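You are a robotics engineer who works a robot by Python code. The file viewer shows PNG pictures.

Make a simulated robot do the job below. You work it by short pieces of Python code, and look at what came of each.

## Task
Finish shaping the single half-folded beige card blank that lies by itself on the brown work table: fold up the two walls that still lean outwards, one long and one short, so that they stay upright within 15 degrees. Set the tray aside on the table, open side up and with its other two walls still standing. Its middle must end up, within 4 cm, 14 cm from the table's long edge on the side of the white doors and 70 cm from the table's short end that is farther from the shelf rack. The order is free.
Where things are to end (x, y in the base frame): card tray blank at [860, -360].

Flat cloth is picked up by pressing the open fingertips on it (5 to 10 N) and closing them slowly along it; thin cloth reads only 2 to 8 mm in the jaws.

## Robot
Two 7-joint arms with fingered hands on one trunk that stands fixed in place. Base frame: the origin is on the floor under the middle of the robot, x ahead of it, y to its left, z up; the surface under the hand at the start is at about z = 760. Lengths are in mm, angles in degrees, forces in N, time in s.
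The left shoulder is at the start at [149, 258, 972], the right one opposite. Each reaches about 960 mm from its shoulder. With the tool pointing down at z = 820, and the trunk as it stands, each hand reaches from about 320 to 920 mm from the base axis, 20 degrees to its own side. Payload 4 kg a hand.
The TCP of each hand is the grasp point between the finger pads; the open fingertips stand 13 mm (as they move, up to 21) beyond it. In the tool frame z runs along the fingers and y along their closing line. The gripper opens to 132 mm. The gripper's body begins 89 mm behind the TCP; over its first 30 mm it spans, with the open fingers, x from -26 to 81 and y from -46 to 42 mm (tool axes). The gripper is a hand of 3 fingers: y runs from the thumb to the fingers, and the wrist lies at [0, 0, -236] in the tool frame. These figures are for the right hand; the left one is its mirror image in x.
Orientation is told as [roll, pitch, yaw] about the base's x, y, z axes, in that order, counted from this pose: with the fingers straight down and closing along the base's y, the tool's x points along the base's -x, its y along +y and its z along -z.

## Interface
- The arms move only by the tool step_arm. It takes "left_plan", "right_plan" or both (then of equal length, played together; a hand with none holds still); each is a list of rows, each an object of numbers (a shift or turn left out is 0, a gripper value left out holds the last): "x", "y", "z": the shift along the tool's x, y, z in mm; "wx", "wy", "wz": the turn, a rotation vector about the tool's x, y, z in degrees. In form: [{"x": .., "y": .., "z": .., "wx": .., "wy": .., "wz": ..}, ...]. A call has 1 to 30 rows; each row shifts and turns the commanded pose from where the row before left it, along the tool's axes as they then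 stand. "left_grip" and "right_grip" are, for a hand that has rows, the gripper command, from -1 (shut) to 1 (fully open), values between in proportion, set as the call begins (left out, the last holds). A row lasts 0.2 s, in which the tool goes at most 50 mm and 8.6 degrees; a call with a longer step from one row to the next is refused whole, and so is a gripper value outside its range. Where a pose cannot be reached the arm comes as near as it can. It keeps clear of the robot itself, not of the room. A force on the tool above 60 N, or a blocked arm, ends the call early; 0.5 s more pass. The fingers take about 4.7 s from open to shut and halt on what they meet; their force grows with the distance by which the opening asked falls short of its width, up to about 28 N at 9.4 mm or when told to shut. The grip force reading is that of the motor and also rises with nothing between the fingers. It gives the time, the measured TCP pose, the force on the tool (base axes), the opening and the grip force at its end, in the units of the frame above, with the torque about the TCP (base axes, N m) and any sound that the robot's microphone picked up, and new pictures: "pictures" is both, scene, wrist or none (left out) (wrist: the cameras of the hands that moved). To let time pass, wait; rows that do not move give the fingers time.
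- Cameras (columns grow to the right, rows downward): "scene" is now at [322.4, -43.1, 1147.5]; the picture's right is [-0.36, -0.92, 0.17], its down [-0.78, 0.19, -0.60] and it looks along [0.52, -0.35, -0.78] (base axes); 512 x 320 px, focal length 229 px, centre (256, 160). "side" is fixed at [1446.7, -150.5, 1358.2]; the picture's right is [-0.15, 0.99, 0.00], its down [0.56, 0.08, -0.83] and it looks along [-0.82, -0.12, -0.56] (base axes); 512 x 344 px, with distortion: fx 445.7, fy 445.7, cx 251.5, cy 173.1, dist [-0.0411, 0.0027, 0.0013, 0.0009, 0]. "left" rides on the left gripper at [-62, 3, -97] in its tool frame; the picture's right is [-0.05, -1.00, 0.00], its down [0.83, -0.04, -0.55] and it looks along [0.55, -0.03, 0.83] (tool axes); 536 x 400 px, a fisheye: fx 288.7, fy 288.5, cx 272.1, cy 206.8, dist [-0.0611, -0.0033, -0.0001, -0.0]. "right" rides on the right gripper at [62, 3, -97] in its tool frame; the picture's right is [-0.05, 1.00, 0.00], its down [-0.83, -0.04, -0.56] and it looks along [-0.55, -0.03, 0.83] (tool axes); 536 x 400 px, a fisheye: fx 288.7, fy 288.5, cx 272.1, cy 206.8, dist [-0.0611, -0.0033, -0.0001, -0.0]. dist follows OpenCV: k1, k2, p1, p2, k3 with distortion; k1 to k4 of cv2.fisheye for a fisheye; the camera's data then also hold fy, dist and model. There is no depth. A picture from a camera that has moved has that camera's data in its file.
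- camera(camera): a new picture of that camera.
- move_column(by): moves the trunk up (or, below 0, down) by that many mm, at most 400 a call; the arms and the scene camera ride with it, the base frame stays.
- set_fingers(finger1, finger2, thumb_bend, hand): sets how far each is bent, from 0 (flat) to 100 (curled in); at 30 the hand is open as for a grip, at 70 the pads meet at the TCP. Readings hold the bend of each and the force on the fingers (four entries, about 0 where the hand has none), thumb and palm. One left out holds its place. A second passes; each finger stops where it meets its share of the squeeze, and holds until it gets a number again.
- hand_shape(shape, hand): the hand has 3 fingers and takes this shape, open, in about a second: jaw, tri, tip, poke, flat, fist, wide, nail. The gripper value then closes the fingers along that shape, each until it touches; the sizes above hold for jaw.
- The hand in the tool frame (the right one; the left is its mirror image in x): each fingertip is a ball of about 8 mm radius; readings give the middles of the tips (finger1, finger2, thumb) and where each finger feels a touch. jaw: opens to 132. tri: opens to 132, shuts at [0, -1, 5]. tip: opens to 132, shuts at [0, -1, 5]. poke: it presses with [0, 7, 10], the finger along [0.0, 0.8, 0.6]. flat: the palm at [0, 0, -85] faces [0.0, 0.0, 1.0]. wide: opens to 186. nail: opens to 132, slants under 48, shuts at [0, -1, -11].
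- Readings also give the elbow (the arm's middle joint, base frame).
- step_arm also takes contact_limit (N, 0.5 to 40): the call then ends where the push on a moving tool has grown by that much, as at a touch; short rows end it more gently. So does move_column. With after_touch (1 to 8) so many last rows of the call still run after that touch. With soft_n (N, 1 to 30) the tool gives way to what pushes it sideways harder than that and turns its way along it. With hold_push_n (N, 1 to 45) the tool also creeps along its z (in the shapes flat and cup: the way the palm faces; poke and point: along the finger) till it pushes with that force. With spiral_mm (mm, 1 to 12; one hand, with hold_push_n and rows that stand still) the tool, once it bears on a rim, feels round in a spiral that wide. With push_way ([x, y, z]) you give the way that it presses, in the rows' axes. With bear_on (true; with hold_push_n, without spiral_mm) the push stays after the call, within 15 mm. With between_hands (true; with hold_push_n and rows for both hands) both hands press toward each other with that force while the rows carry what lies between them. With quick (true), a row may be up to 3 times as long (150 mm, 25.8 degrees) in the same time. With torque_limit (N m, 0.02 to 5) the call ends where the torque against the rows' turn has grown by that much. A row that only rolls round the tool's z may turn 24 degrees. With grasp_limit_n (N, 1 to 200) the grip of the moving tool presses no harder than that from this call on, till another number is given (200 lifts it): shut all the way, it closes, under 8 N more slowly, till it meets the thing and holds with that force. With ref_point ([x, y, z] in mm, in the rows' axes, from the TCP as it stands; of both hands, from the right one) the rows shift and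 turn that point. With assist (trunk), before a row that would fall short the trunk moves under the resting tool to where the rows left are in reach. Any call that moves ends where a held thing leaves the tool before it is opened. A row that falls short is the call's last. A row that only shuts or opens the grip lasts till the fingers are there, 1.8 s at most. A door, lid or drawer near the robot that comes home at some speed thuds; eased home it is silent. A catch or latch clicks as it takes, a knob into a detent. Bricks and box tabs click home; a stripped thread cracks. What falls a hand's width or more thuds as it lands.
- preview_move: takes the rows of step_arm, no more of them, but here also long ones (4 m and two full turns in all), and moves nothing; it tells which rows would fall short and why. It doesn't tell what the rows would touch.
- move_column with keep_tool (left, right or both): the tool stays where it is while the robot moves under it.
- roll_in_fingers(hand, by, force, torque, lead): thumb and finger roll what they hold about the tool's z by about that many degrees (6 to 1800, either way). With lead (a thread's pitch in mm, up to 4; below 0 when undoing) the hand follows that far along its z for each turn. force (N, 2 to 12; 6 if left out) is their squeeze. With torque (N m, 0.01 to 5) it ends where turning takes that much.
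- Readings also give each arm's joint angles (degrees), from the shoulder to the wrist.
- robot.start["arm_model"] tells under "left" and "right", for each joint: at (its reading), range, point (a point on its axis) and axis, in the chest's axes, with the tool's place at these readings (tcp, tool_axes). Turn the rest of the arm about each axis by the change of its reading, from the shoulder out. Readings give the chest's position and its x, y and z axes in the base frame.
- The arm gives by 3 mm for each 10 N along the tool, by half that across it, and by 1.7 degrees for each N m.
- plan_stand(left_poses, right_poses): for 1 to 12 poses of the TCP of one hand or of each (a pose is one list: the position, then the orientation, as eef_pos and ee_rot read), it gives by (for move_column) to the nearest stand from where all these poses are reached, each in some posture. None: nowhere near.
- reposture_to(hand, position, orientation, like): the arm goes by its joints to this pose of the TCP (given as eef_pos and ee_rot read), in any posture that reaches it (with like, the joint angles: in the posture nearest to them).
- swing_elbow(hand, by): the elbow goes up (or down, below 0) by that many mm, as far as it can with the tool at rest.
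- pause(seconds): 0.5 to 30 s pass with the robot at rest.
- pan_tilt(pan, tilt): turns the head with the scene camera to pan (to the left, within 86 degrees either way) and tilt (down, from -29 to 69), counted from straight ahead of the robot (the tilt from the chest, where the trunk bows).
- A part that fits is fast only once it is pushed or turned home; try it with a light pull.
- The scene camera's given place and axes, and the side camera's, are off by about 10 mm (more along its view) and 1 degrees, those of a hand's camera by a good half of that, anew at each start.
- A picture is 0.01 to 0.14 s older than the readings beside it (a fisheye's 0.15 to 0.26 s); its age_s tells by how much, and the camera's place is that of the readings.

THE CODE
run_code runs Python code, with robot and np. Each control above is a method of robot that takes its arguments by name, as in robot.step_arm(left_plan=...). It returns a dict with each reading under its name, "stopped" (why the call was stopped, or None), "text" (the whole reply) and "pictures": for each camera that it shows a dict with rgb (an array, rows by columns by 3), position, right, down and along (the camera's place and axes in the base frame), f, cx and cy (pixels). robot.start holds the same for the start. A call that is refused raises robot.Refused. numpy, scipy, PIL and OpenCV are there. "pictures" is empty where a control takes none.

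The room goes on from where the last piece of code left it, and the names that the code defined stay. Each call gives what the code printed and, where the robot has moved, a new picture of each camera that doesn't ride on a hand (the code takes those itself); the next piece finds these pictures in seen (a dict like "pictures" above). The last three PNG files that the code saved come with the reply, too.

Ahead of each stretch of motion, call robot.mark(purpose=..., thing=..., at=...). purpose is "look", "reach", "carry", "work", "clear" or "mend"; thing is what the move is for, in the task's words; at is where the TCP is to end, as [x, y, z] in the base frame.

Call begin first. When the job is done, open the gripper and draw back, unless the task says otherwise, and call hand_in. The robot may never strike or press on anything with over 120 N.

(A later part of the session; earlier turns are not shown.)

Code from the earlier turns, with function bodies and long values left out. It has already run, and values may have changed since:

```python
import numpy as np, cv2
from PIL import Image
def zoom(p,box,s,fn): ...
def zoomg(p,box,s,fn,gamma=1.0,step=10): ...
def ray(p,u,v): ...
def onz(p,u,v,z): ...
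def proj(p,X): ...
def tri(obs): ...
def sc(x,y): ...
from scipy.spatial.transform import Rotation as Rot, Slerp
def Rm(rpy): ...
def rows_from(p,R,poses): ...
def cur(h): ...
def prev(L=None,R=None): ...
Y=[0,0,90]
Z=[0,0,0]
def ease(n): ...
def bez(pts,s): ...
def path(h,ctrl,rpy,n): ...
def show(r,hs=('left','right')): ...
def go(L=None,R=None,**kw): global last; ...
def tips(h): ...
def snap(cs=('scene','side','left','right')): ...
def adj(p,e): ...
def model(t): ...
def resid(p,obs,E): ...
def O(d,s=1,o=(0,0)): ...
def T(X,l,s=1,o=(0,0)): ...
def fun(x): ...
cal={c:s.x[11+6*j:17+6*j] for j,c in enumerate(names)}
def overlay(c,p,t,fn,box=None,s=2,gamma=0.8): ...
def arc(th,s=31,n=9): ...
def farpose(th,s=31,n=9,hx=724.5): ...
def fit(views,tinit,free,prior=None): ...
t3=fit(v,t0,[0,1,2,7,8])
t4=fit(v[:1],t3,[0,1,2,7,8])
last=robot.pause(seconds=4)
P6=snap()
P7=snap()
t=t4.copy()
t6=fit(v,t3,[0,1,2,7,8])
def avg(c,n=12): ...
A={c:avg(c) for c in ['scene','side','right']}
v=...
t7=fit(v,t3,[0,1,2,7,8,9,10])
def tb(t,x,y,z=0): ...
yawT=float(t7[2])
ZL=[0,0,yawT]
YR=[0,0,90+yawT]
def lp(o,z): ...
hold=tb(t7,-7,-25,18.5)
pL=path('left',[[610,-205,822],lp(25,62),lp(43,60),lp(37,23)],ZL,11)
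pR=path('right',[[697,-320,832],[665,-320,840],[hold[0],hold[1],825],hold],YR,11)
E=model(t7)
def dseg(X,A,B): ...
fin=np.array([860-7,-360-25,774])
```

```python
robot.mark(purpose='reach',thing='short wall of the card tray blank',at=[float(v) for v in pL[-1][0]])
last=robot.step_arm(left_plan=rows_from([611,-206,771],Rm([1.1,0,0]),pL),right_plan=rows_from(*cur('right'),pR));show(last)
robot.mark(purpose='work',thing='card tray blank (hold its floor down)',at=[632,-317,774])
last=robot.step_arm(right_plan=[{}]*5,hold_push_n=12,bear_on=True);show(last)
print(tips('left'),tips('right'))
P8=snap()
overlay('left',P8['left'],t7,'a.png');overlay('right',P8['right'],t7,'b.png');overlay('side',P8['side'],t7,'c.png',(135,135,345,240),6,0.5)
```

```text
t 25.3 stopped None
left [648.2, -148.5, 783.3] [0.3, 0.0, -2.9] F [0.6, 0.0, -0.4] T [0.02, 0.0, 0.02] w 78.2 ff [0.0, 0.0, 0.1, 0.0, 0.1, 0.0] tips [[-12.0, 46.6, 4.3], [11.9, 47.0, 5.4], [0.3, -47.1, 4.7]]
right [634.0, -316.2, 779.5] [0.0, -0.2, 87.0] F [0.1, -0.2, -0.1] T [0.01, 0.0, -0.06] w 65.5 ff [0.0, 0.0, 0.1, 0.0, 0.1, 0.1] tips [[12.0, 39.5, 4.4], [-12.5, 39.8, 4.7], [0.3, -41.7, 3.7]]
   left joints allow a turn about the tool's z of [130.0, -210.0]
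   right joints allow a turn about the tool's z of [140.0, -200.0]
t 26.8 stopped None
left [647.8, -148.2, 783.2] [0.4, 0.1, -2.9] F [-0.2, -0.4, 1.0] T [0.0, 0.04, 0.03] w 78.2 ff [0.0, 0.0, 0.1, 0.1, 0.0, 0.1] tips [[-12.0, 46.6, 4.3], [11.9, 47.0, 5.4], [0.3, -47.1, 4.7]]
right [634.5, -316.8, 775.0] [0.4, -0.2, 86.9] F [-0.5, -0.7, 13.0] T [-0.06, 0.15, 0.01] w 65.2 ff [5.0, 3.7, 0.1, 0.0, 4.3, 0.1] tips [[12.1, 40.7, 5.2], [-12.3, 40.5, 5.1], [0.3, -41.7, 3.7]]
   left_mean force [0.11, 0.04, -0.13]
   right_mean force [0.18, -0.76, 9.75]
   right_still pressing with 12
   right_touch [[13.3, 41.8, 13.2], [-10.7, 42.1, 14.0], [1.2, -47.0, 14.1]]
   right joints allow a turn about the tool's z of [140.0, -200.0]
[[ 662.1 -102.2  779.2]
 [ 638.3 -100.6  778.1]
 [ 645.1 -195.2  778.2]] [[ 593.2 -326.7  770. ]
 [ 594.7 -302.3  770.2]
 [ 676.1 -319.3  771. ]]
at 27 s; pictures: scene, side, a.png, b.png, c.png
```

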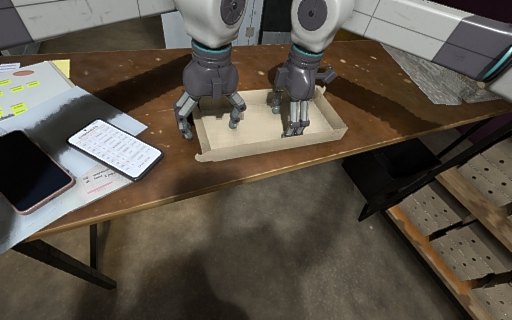

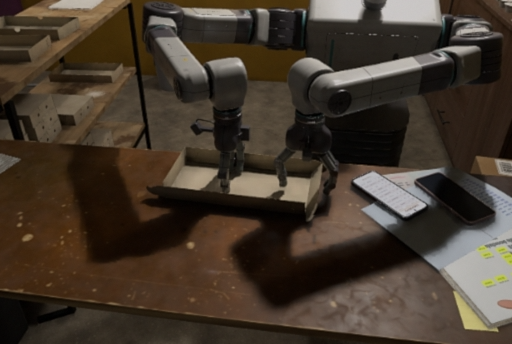

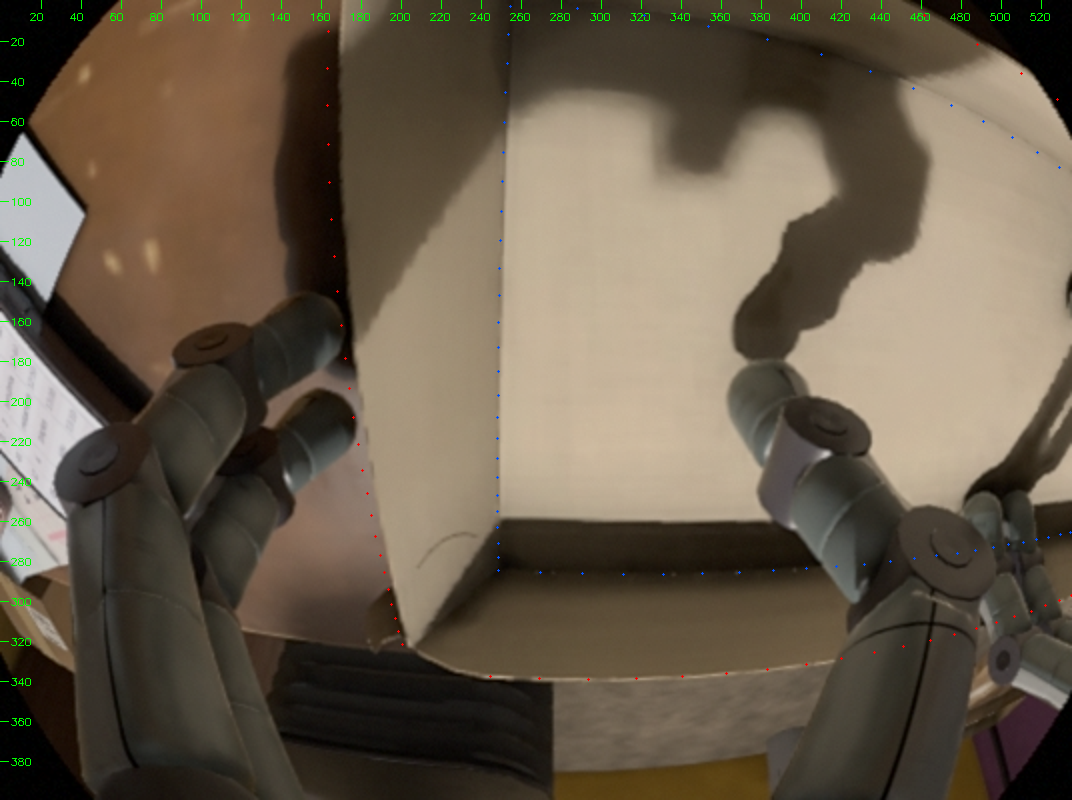

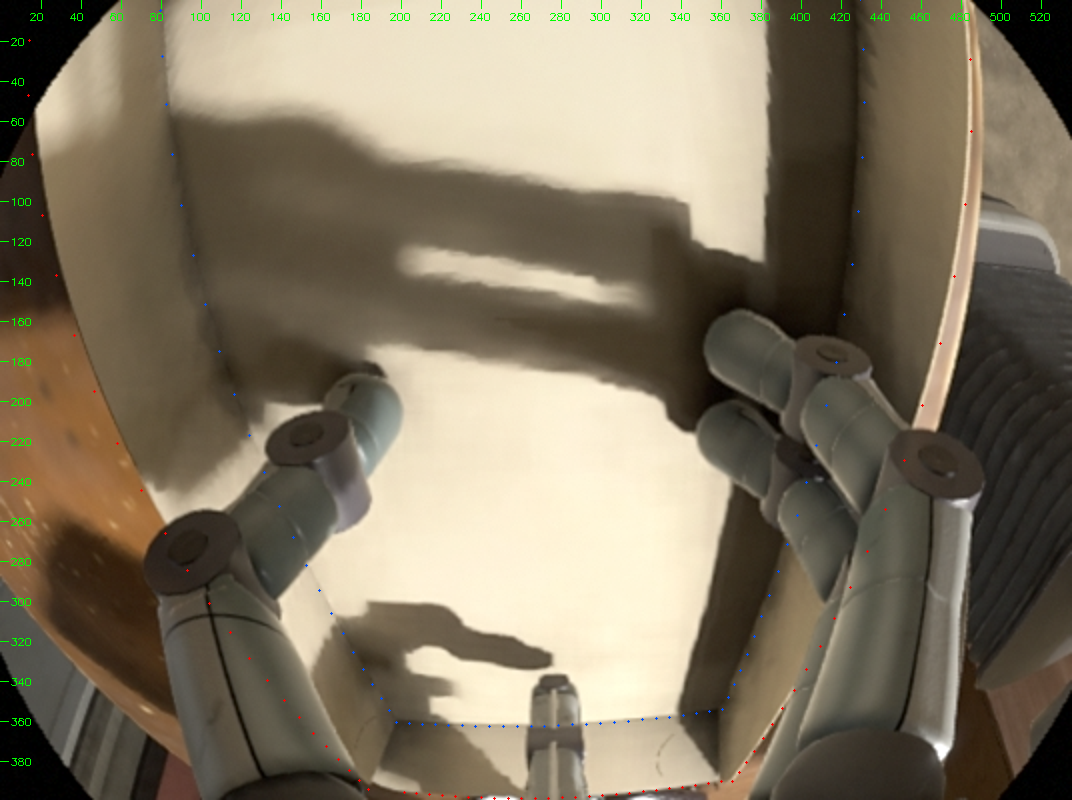

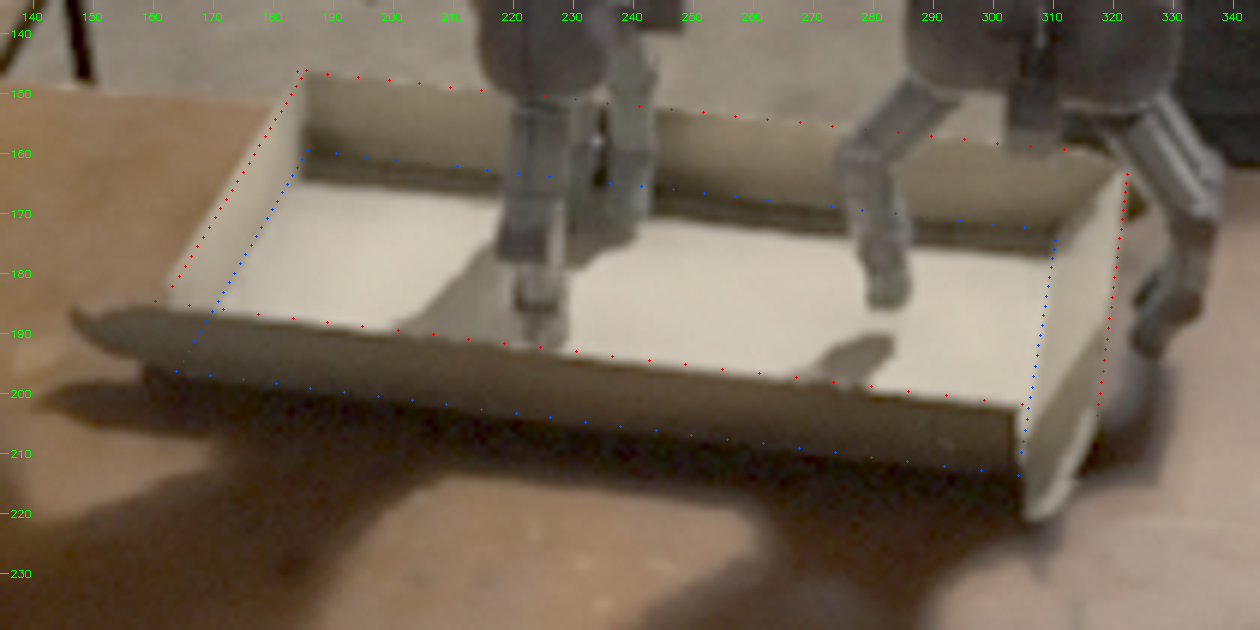

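```python
pl=[(lp(*arc(th,s_,n)),Rm(ZL)) for th,s_,n in [(38,35,11),(31,33.5,9),(22,32,8.5),(13,31,8),(7,31,7.5),(3,31,7),(0,31,7),(-3,31,7),(-6,31,7),(-9,31,7),(-12,31,7)]]
robot.mark(purpose='work',thing='short wall of the card tray blank',at=[float(v) for v in pl[-1][0]])
go(L=pl,contact_limit=6)
print(tips('left'))
P9=snap()
t=t7.copy();t[9]=0
overlay('left',P9['left'],t,'a.png');overlay('scene',P9['scene'],t,'b.png',(170,65,360,180),6);overlay('side',P9['side'],t,'c.png',(135,135,345,240),6,0.5)
```

```text
t 29.7 stopped None
left [646.4, -184.4, 796.9] [-0.1, -0.3, -2.7] F [0.7, 4.1, 0.6] T [0.03, 0.0, -0.03] w 82.2 ff [2.0, 2.0, 0.0, 0.0, 0.0, 0.0] tips [[-11.9, 48.8, 5.4], [12.3, 48.7, 5.3], [0.3, -47.1, 4.7]]
right [634.6, -316.8, 775.2] [0.4, -0.1, 87.1] F [2.4, -2.2, 12.4] T [-0.16, 0.39, 0.06] w 66.2 ff [9.9, 1.3, 0.0, 0.1, 1.1, 0.1] tips [[12.1, 40.7, 5.2], [-11.9, 42.6, 4.6], [0.3, -41.7, 3.7]]
   left_touch [[-10.6, 43.1, 5.8], [11.4, 42.9, 6.0], None]
   right_still pressing with 12
   right_touch [[11.7, 41.3, 14.1], [-11.0, 42.9, 13.6], [0.7, -47.7, 13.3]]
   left joints allow a turn about the tool's z of [130.0, -210.0]
   heard thud
[[ 660.6 -136.2  791.5]
 [ 636.4 -135.2  791.5]
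 [ 643.9 -231.4  792.3]]
at 30 s; pictures: scene, side, a.png, b.png, c.png
```

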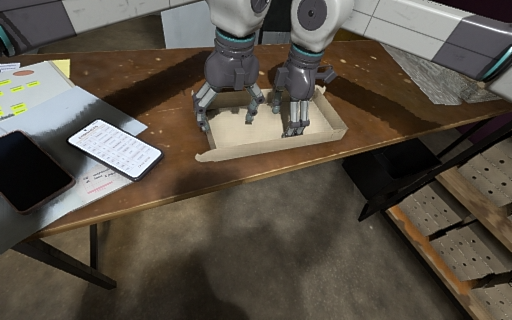

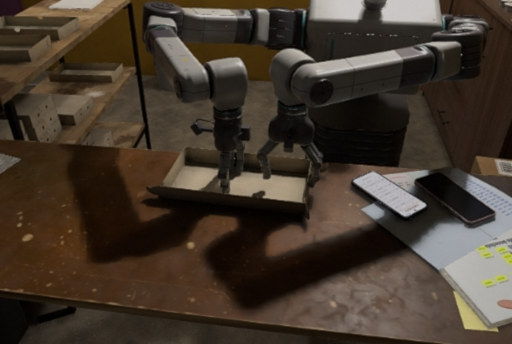

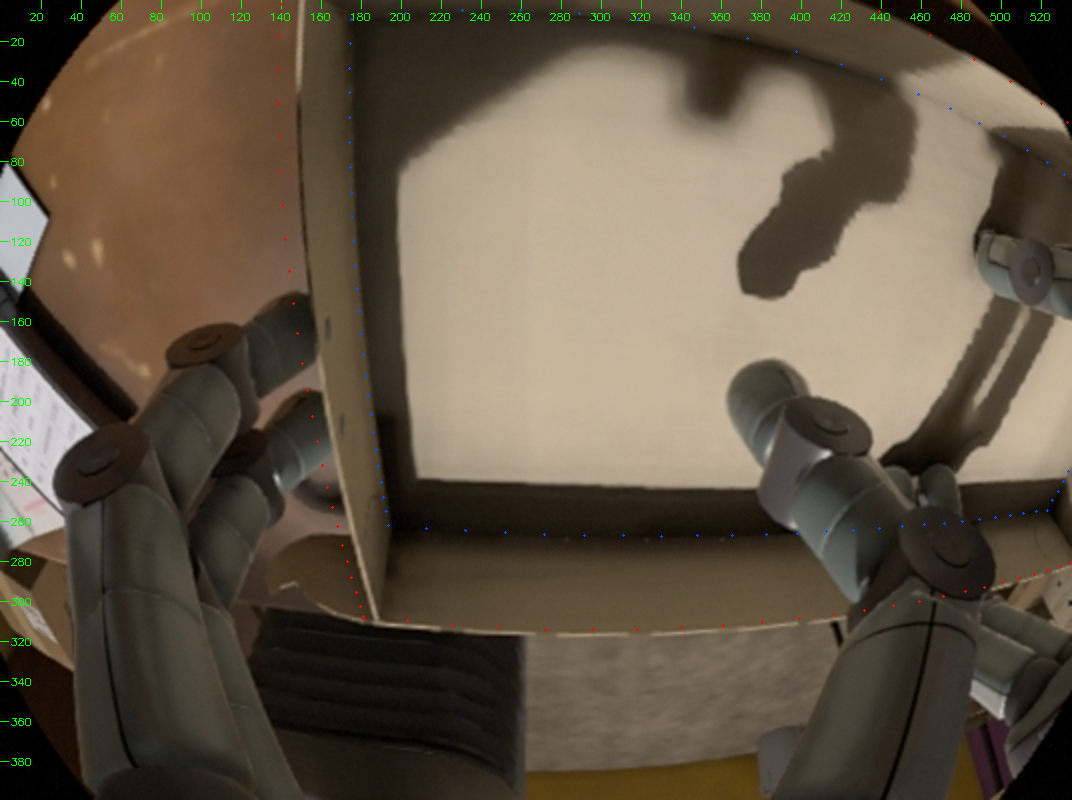

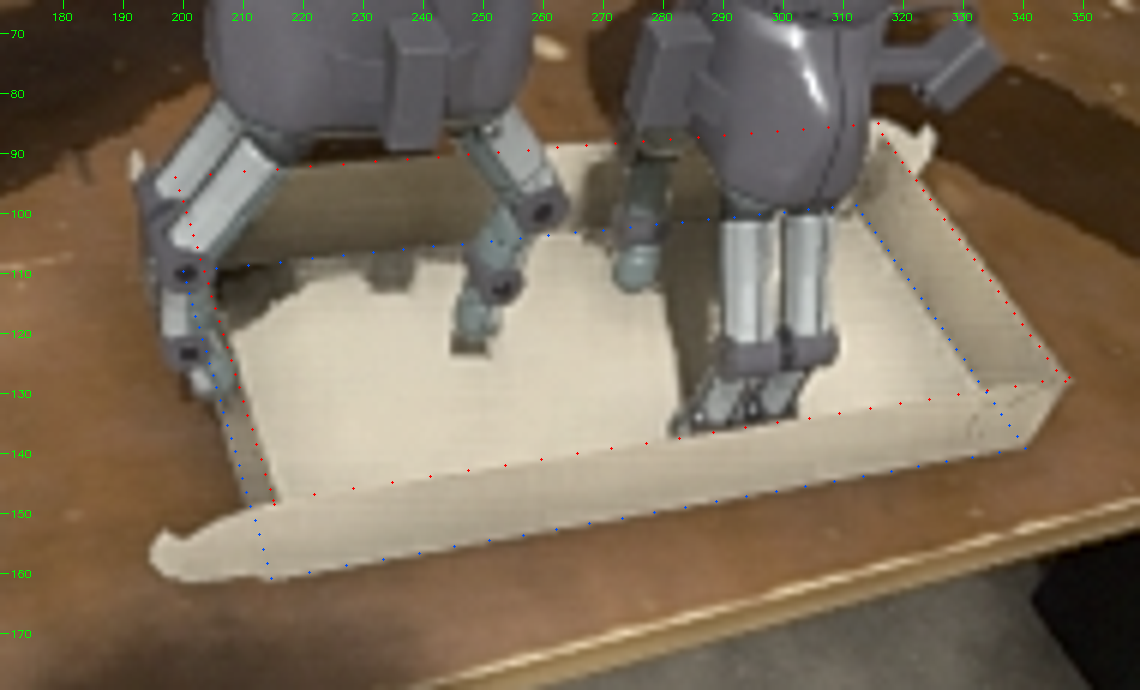

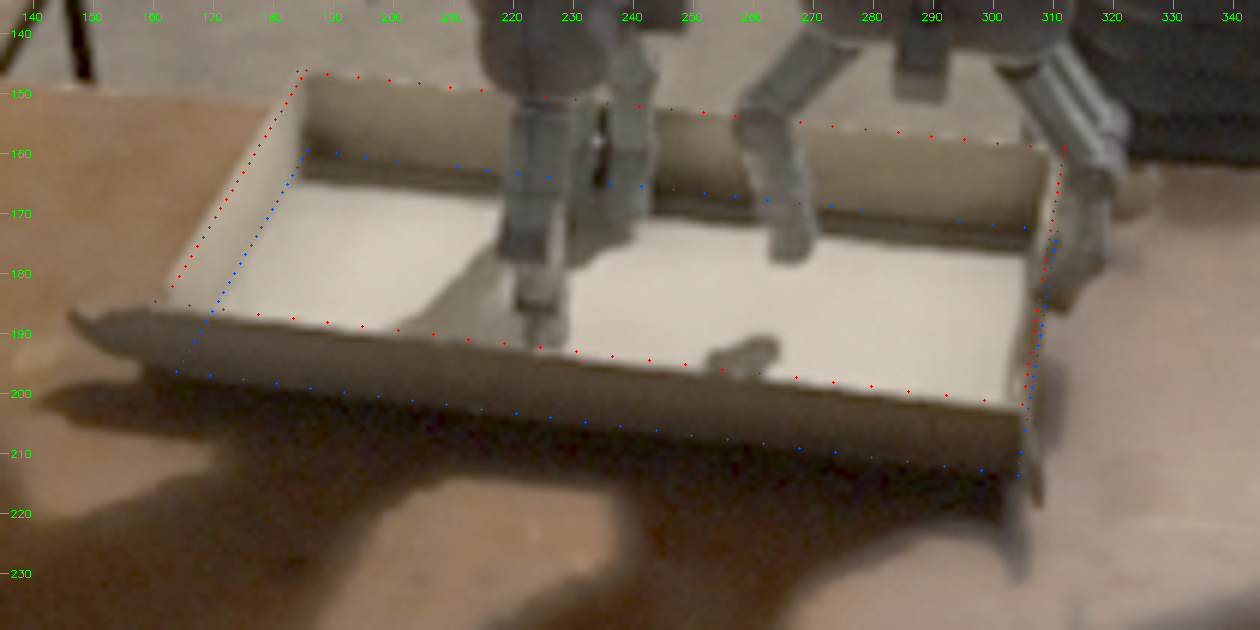

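```python
robot.mark(purpose='clear',thing='short wall of the card tray blank',at=[647,-158,826])
go(L=path('left',[[647,-170,797],[647,-162,803],[647,-158,826]],ZL,7))
P10={c:avg(c,8) for c in ['left','right','side','scene']}
t=t7.copy();t[9]=12
overlay('left',P10['left'],t,'a.png');overlay('scene',P10['scene'],t,'b.png',(170,65,360,180),6);overlay('side',P10['side'],t,'c.png',(135,135,345,240),6,0.5)
```

```text
t 31.7 stopped None
left [647.1, -158.5, 826.8] [-0.1, 0.1, -3.4] F [-0.6, -0.3, 0.6] T [0.01, -0.01, 0.03] w 77.1 ff [0.1, 0.0, 0.0, 0.0, 0.0, 0.1] tips [[-12.3, 46.0, 5.1], [12.3, 47.0, 5.3], [0.3, -47.1, 4.7]]
right [634.4, -316.6, 775.1] [0.3, -0.2, 87.1] F [1.5, -0.6, 10.6] T [0.01, 0.42, 0.1] w 66.2 ff [5.8, 5.1, 0.0, 0.0, 0.7, 0.0] tips [[12.1, 40.7, 5.2], [-11.1, 41.0, 4.8], [0.3, -41.7, 3.7]]
   right_still pressing with 12
   right_touch [[13.0, 43.0, 13.8], [-9.7, 42.6, 14.6], [2.8, -46.8, 13.7]]
   left joints allow a turn about the tool's z of [130.0, -210.0]
   heard thud
at 32 s; pictures: scene, side, a.png, b.png, c.png
```

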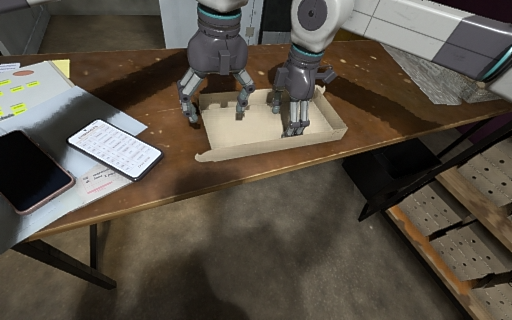

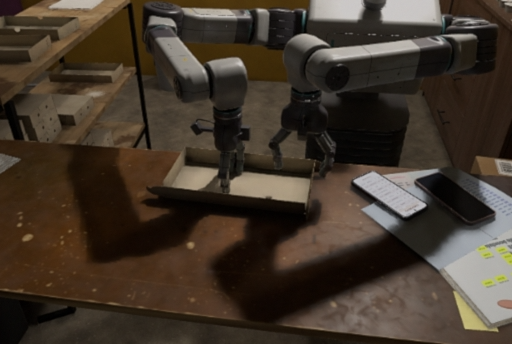

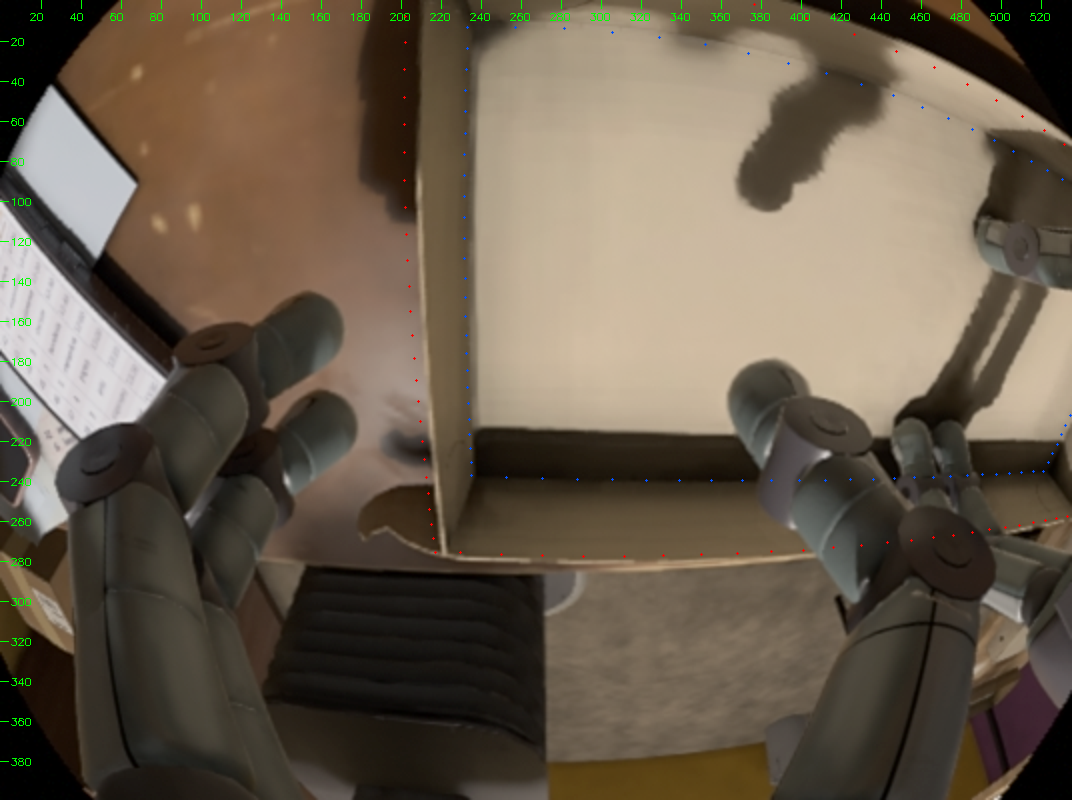

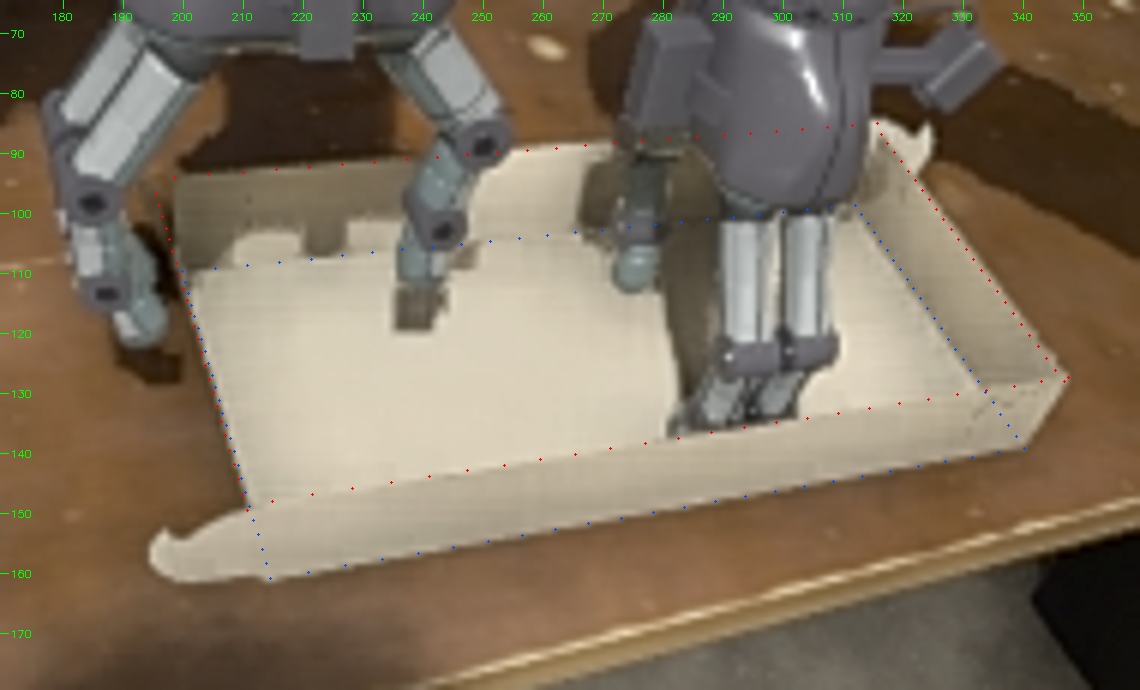

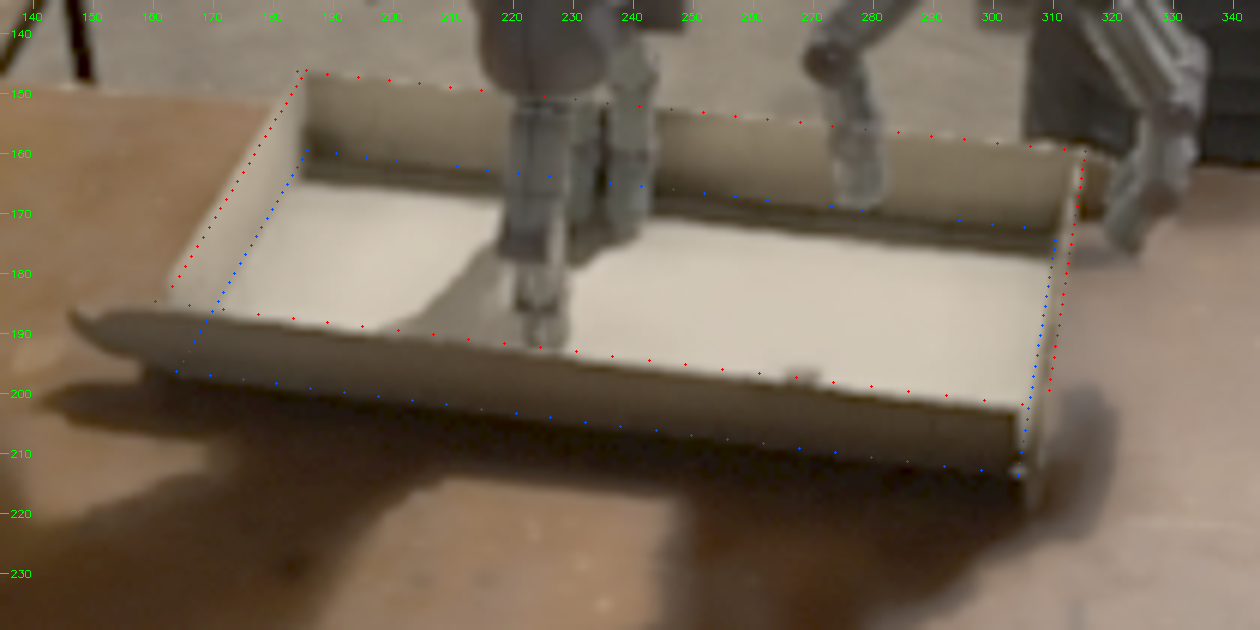

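```python
from scipy.ndimage import map_coordinates
def profile(c,p,t,wall,rng,span=(-45,45)):
    # intensity against the viewing angle in the plane across the wall (positive = outward)
    q=adj(p,cal[c]);Rz=Rot.from_euler('z',t[2],degrees=True).as_matrix()
    out=Rz@{'f':[1,0,0],'l':[0,1,0],'n':[-1,0,0]}[wall];al=Rz@{'f':[0,1,0],'l':[1,0,0],'n':[0,1,0]}[wall]
    an=np.arange(span[0],span[1],0.05);g=p['rgb'].astype(float);rows=[]
    for s_ in np.linspace(*rng,200):
        X=q['position']+100*(np.outer(np.sin(np.radians(an)),out)+np.outer(np.cos(np.radians(an)),[0,0,-1])+s_*al)
        uv=proj(q,X);rows.append(np.stack([map_coordinates(g[...,k],[uv[:,1],uv[:,0]],order=1) for k in range(3)],-1))
    return an,np.array(rows),q['position']
ims=[]
for nm,c,p,t,w,rng in [('far pressed','right',P6['right'],t6,'f',(0,0.45)),('far rest','right',A['right'],t7,'f',(0,0.45)),('left pressed','left',P9['left'],t7,'l',(-0.35,0)),('left rest','left',P10['left'],t7,'l',(-0.5,0))]:
    an,im,cp=profile(c,p,t,w,rng,(-10,40))
    pr=im.mean((0,2));d=np.gradient(pr)
    from scipy.signal import find_peaks
    pk,_=find_peaks(np.abs(d),height=0.25,prominence=0.15)
    print(nm,cp,[(round(float(an[i]),2),round(float(d[i]),1)) for i in pk])
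    im=im.astype(np.uint8).copy()
    cv2.polylines(im,[np.stack([np.arange(len(pr)),199-pr*0.75],1).astype(np.int32)],False,(255,0,0))
    for a_ in range(-10,40,2): cv2.putText(im,str(a_),(int((a_+10)*20)-3,12),0,0.35,(0,200,0))
    ims.append(im)
Image.fromarray(np.vstack(ims)).save('a.png')
```

```text
far pressed [ 676.8 -384.3  891.5] [(-5.9, -1.1), (1.45, 0.5), (12.7, -0.4), (14.5, 0.8), (15.5, 0.3), (18.9, 0.3), (19.5, -6.6), (19.85, -6.0)]
far rest [ 691.5 -382.1  893.8] [(-5.95, -0.7), (2.25, 0.4), (6.45, -0.4), (8.15, 1.1), (9.3, 0.4), (12.2, 0.5), (13.85, -0.3), (15.1, 0.4), (15.65, -8.4), (21.85, 0.6)]
left pressed [ 702.9 -187.   890.6] [(0.8, -0.3), (5.3, -0.3), (13.95, -4.7), (18.3, 2.3), (19.4, 0.6), (23.4, -3.8), (23.85, 4.7)]
left rest [ 707.1 -163.7  918.7] [(2.6, -0.3), (6.15, -6.0), (6.8, -2.0), (8.0, 0.5), (11.6, 3.4), (12.1, -5.0), (15.2, 0.3), (17.65, 0.8), (20.9, -0.6), (34.25, 0.3), (35.45, -0.3), (39.5, -0.4)]
at 32 s; pictures: a.png
```

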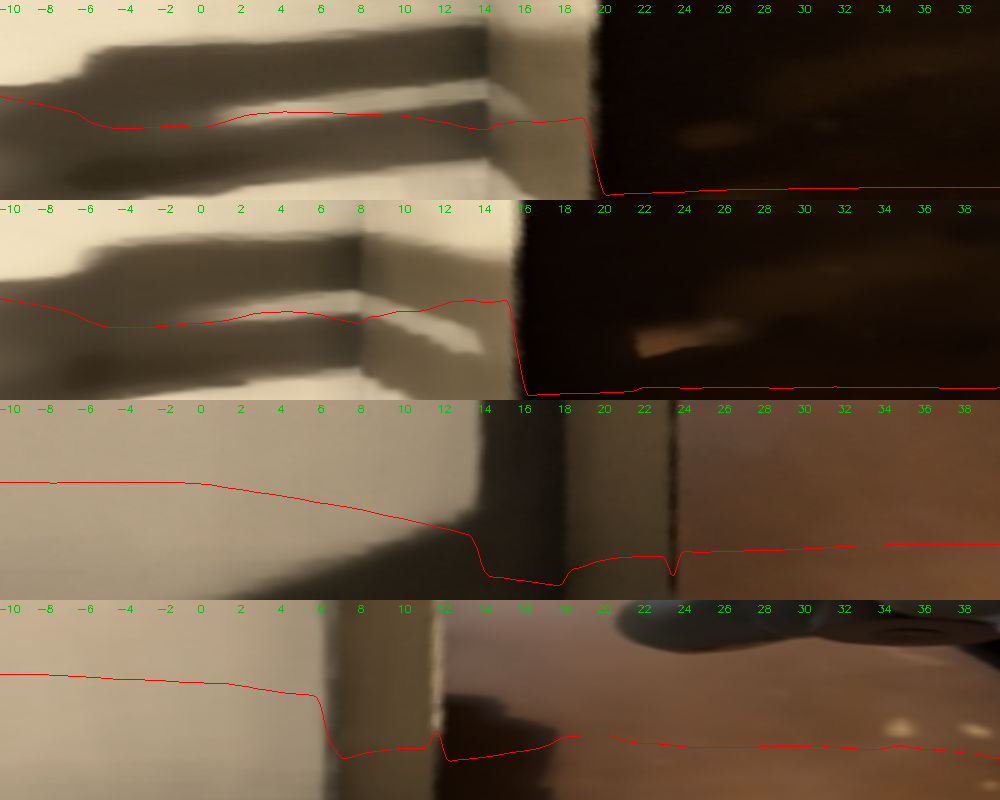

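```python
goal=np.array([855.5,-383.4,775.1])
print(robot.preview_move(right_plan=rows_from(*cur('right'),[(goal,Rm([0.3,0.3,90]))]))['text'])
p,R=cur('right');d=(goal-p)/np.linalg.norm(goal-p)
robot.mark(purpose='carry',thing='card tray blank',at=[float(v) for v in goal])
go(R=[(p+d*s_,Rm([0.3,-0.2+0.5*k/3,87.1])) for k,s_ in zip((1,2,3),(2,7,15))],hold_push_n=6)
P11=snap()
t=t7.copy();t[8]=11;t[9]=8;t[1]=-293.5;t[:2]+=(cur('right')[0]-p)[:2]
overlay('right',P11['right'],t,'a.png');overlay('left',P11['left'],t,'b.png')
```

```text
every row is in reach
right fingertips at the last pose, as now bent (base frame): [[813.0, -396.0, 766.0], [813.0, -372.0, 766.0], [896.0, -384.0, 767.0]]
t 32.8 stopped None
left [646.2, -160.3, 828.1] [-0.1, 0.1, -3.4] F [0.3, -0.2, 0.4] T [0.01, -0.01, -0.02] w 77.1 ff [0.0, 0.0, 0.0, 0.0, 0.0, 0.1] tips [[-12.3, 46.0, 5.1], [12.3, 47.0, 5.3], [0.3, -47.1, 4.7]]
right [648.0, -321.4, 774.0] [0.5, 0.3, 86.8] F [-1.2, 0.2, 3.6] T [-0.03, 0.15, 0.01] w 57.2 ff [3.8, 0.2, 0.0, 0.0, 0.2, 0.1] tips [[12.1, 40.7, 5.2], [-12.3, 35.1, 4.0], [0.1, -34.7, 2.8]]
   right_touch [[10.0, 41.7, 14.0], None, None]
   right joints allow a turn about the tool's z of [140.0, -200.0]
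at 33 s; pictures: scene, side, a.png, b.png
```

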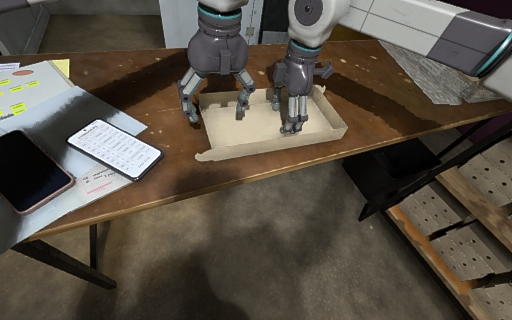

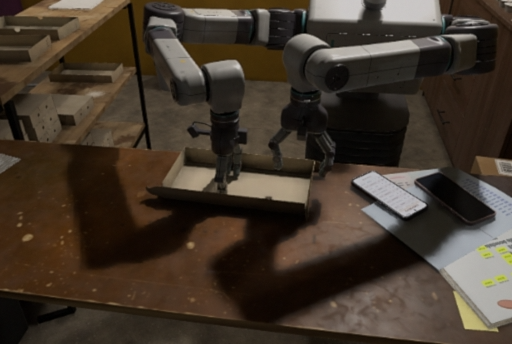

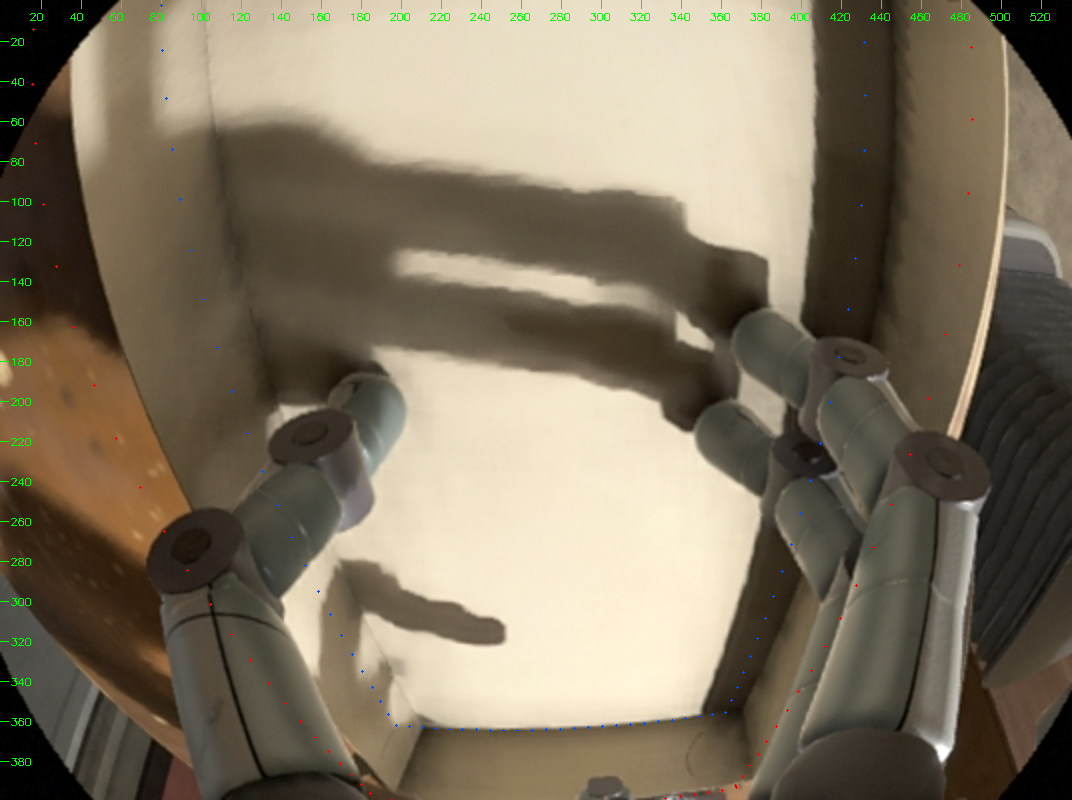

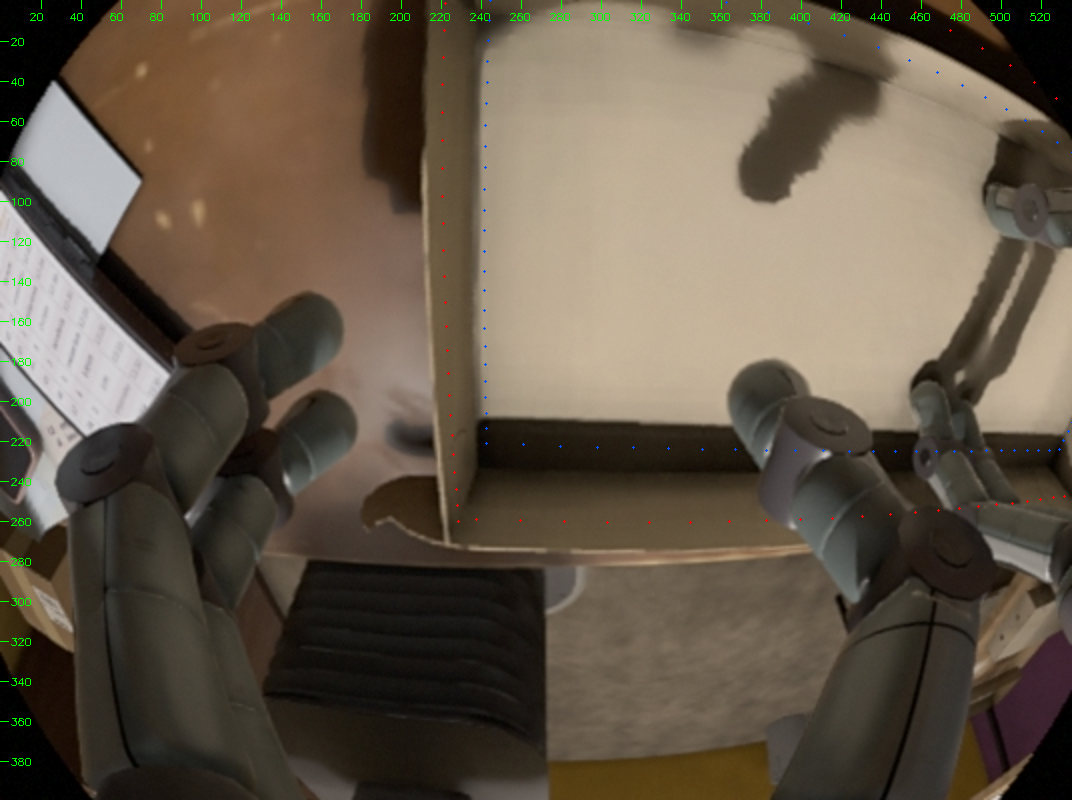

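```python
r=robot.camera(camera='right');print({k:v for k,v in r.items() if k not in('pictures','text')})
P12={c:avg(c,4) for c in ['left','right','side','scene']}
t=t7.copy();t[7]=0;t[8]=11;t[9]=8;t[10]=0;t[:3]=[643,-294.3,-3.1]
overlay('right',P12['right'],t,'a.png');overlay('left',P12['left'],t,'b.png');overlay('side',P12['side'],t,'c.png',(135,135,345,240),6,0.5)
```

```text
{'stopped': None, 'taken': ''}
at 33 s; pictures: a.png, b.png, c.png
```

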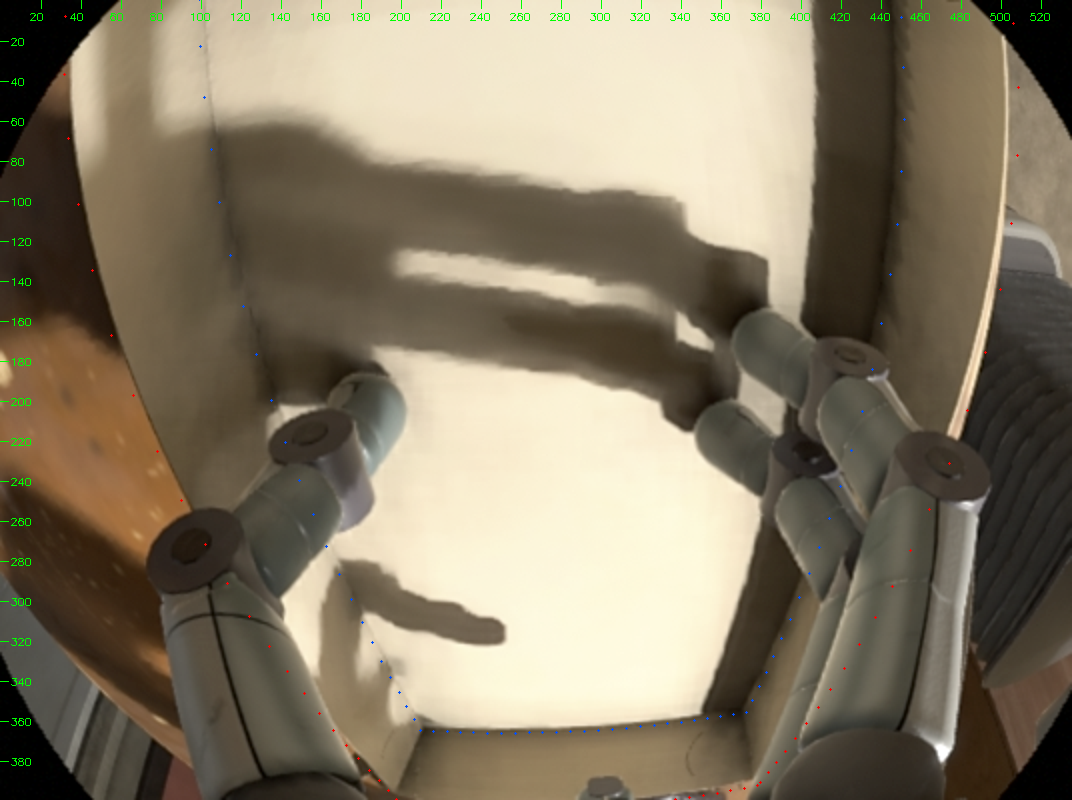

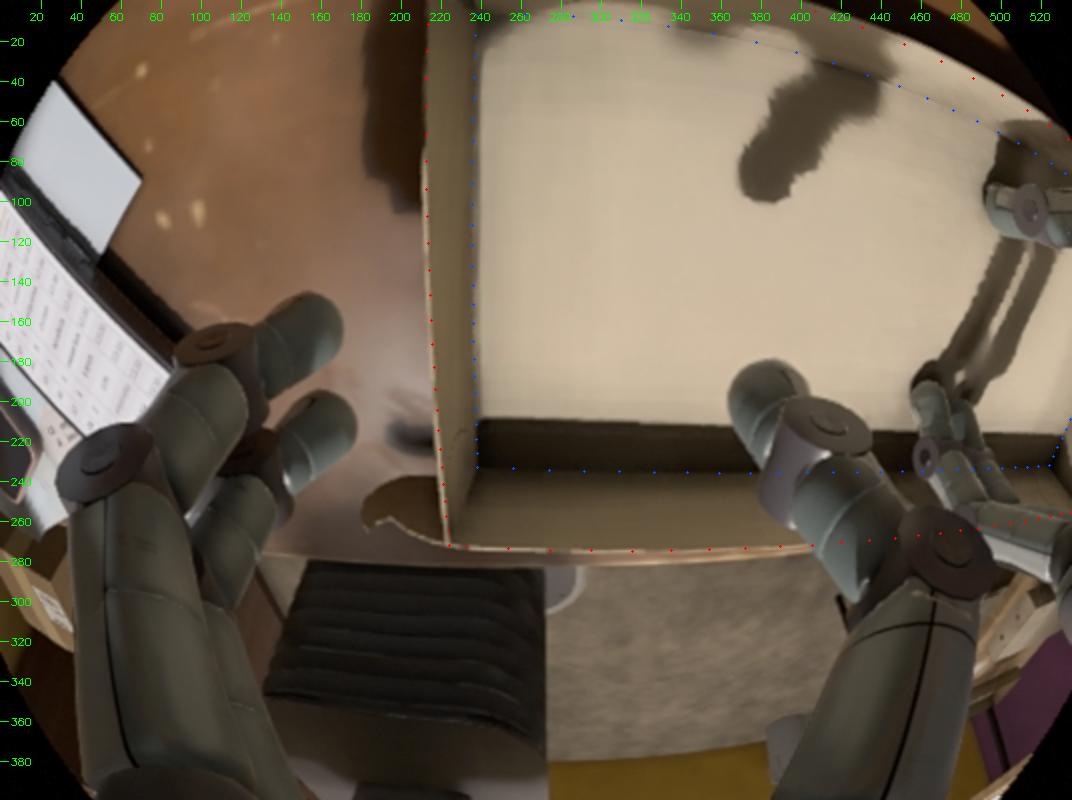

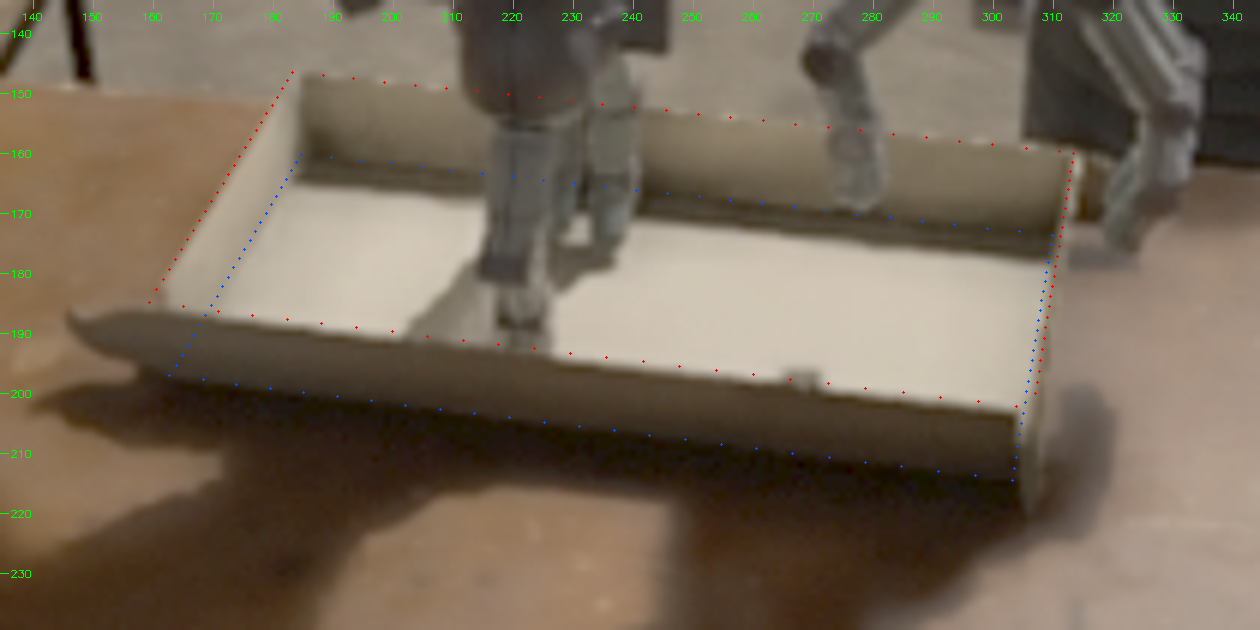

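```python
t12=t.copy();t12[:3]=[643.3,-294,-3.1]
gp=tb(t12,-75,0,26)
pR=path('right',[[648,-321,838],[612,-306,838],[gp[0]-6,gp[1]+2,856],gp],[0,0,86.9],11)
pL=path('left',[[640,-150,900],[580,40,950]],Z,11)
E=model(t12)
for p,R in pR:
    print(p,[round(min(dseg(p+R@np.array(x),*E[k]) for x in [(12,w,5),(-12,w,5),(0,-w,5)] for k in ('nt','ft'))-8,1) for w in (42,32,24)])
txt=robot.preview_move(left_plan=rows_from(*cur('left'),pL),right_plan=rows_from(*cur('right'),pR))['text'];print(txt)
ok=all(min(dseg(p+R@np.array(x),*E[k]) for w in (42,32,24) for x in [(12,w,5),(-12,w,5),(0,-w,5)] for k in ('nt','ft'))>13 for p,R in pR)
if ok and 'every row is in reach' in txt:
    robot.mark(purpose='reach',thing='standing long wall of the card tray blank',at=[float(v) for v in gp])
    go(L=pL,R=pR,right_grip=-0.52)
    print(tips('right'))
    P13=snap()
    overlay('right',P13['right'],t12,'a.png');overlay('side',P13['side'],t12,'c.png',(135,115,345,240),6,0.5)
```

```text
[ 647.5 -321.1  785.2] [np.float64(31.4), np.float64(40.4), np.float64(47.9)]
[ 645.  -320.   799.8] [np.float64(28.2), np.float64(38.2), np.float64(46.1)]
[ 639.1 -317.5  814. ] [np.float64(23.4), np.float64(33.0), np.float64(40.8)]
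[ 629.  -313.4  825.6] [np.float64(20.9), np.float64(28.4), np.float64(35.2)]
[ 615.6 -308.1  833.2] [np.float64(21.4), np.float64(24.9), np.float64(29.4)]
[ 600.6 -302.3  836.1] [np.float64(25.1), np.float64(23.7), np.float64(24.8)]
[ 586.6 -296.9  833.8] [np.float64(29.6), np.float64(24.3), np.float64(21.8)]
[ 575.9 -292.9  825.8] [np.float64(32.5), np.float64(24.5), np.float64(18.9)]
[ 569.9 -290.6  813.2] [np.float64(33.6), np.float64(23.9), np.float64(16.3)]
[ 568.  -289.8  798.7] [np.float64(33.8), np.float64(24.0), np.float64(16.1)]
[ 568.4 -289.9  786.8] [np.float64(37.4), np.float64(28.4), np.float64(21.7)]
every row is in reach
left fingertips at the last pose, as now bent (base frame): [[592.0, 86.0, 944.0], [568.0, 86.0, 944.0], [580.0, -8.0, 945.0]]
right fingertips at the last pose, as now bent (base frame): [[526.0, -300.0, 779.0], [533.0, -276.0, 780.0], [602.0, -291.0, 782.0]]
t 33.4 stopped stopped in row 2 (right hand): the held thing left the tool; the commanded pose is now the measured one
left [645.6, -158.8, 834.7] [-0.1, 0.1, -3.4] F [-0.1, -0.3, -0.5] T [0.0, 0.0, 0.01] w 77.1 ff [0.1, 0.0, 0.0, 0.0, 0.1, 0.0] tips [[-12.3, 46.0, 5.1], [12.3, 47.0, 5.3], [0.3, -47.1, 4.7]]
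right [647.3, -320.0, 784.3] [0.2, 0.4, 87.0] F [-0.6, -0.2, 0.0] T [0.01, 0.01, -0.02] w 23.5 ff [0.0, 0.1, 0.1, 0.0, 0.1, 0.1] tips [[13.0, 12.1, -0.8], [-12.5, 9.4, -1.5], [-0.1, -2.7, -6.5]]
   left joints allow a turn about the tool's z of [130.0, -210.0]
   right joints allow a turn about the tool's z of [140.0, -200.0]
   stopped in row 2 (right hand) the held thing left the tool; the commanded pose is now the measured one
[[ 634.5 -332.3  785.2]
 [ 638.6 -307.   785.7]
 [ 650.  -320.   790.8]]
at 34 s; pictures: scene, side, a.png, c.png
```

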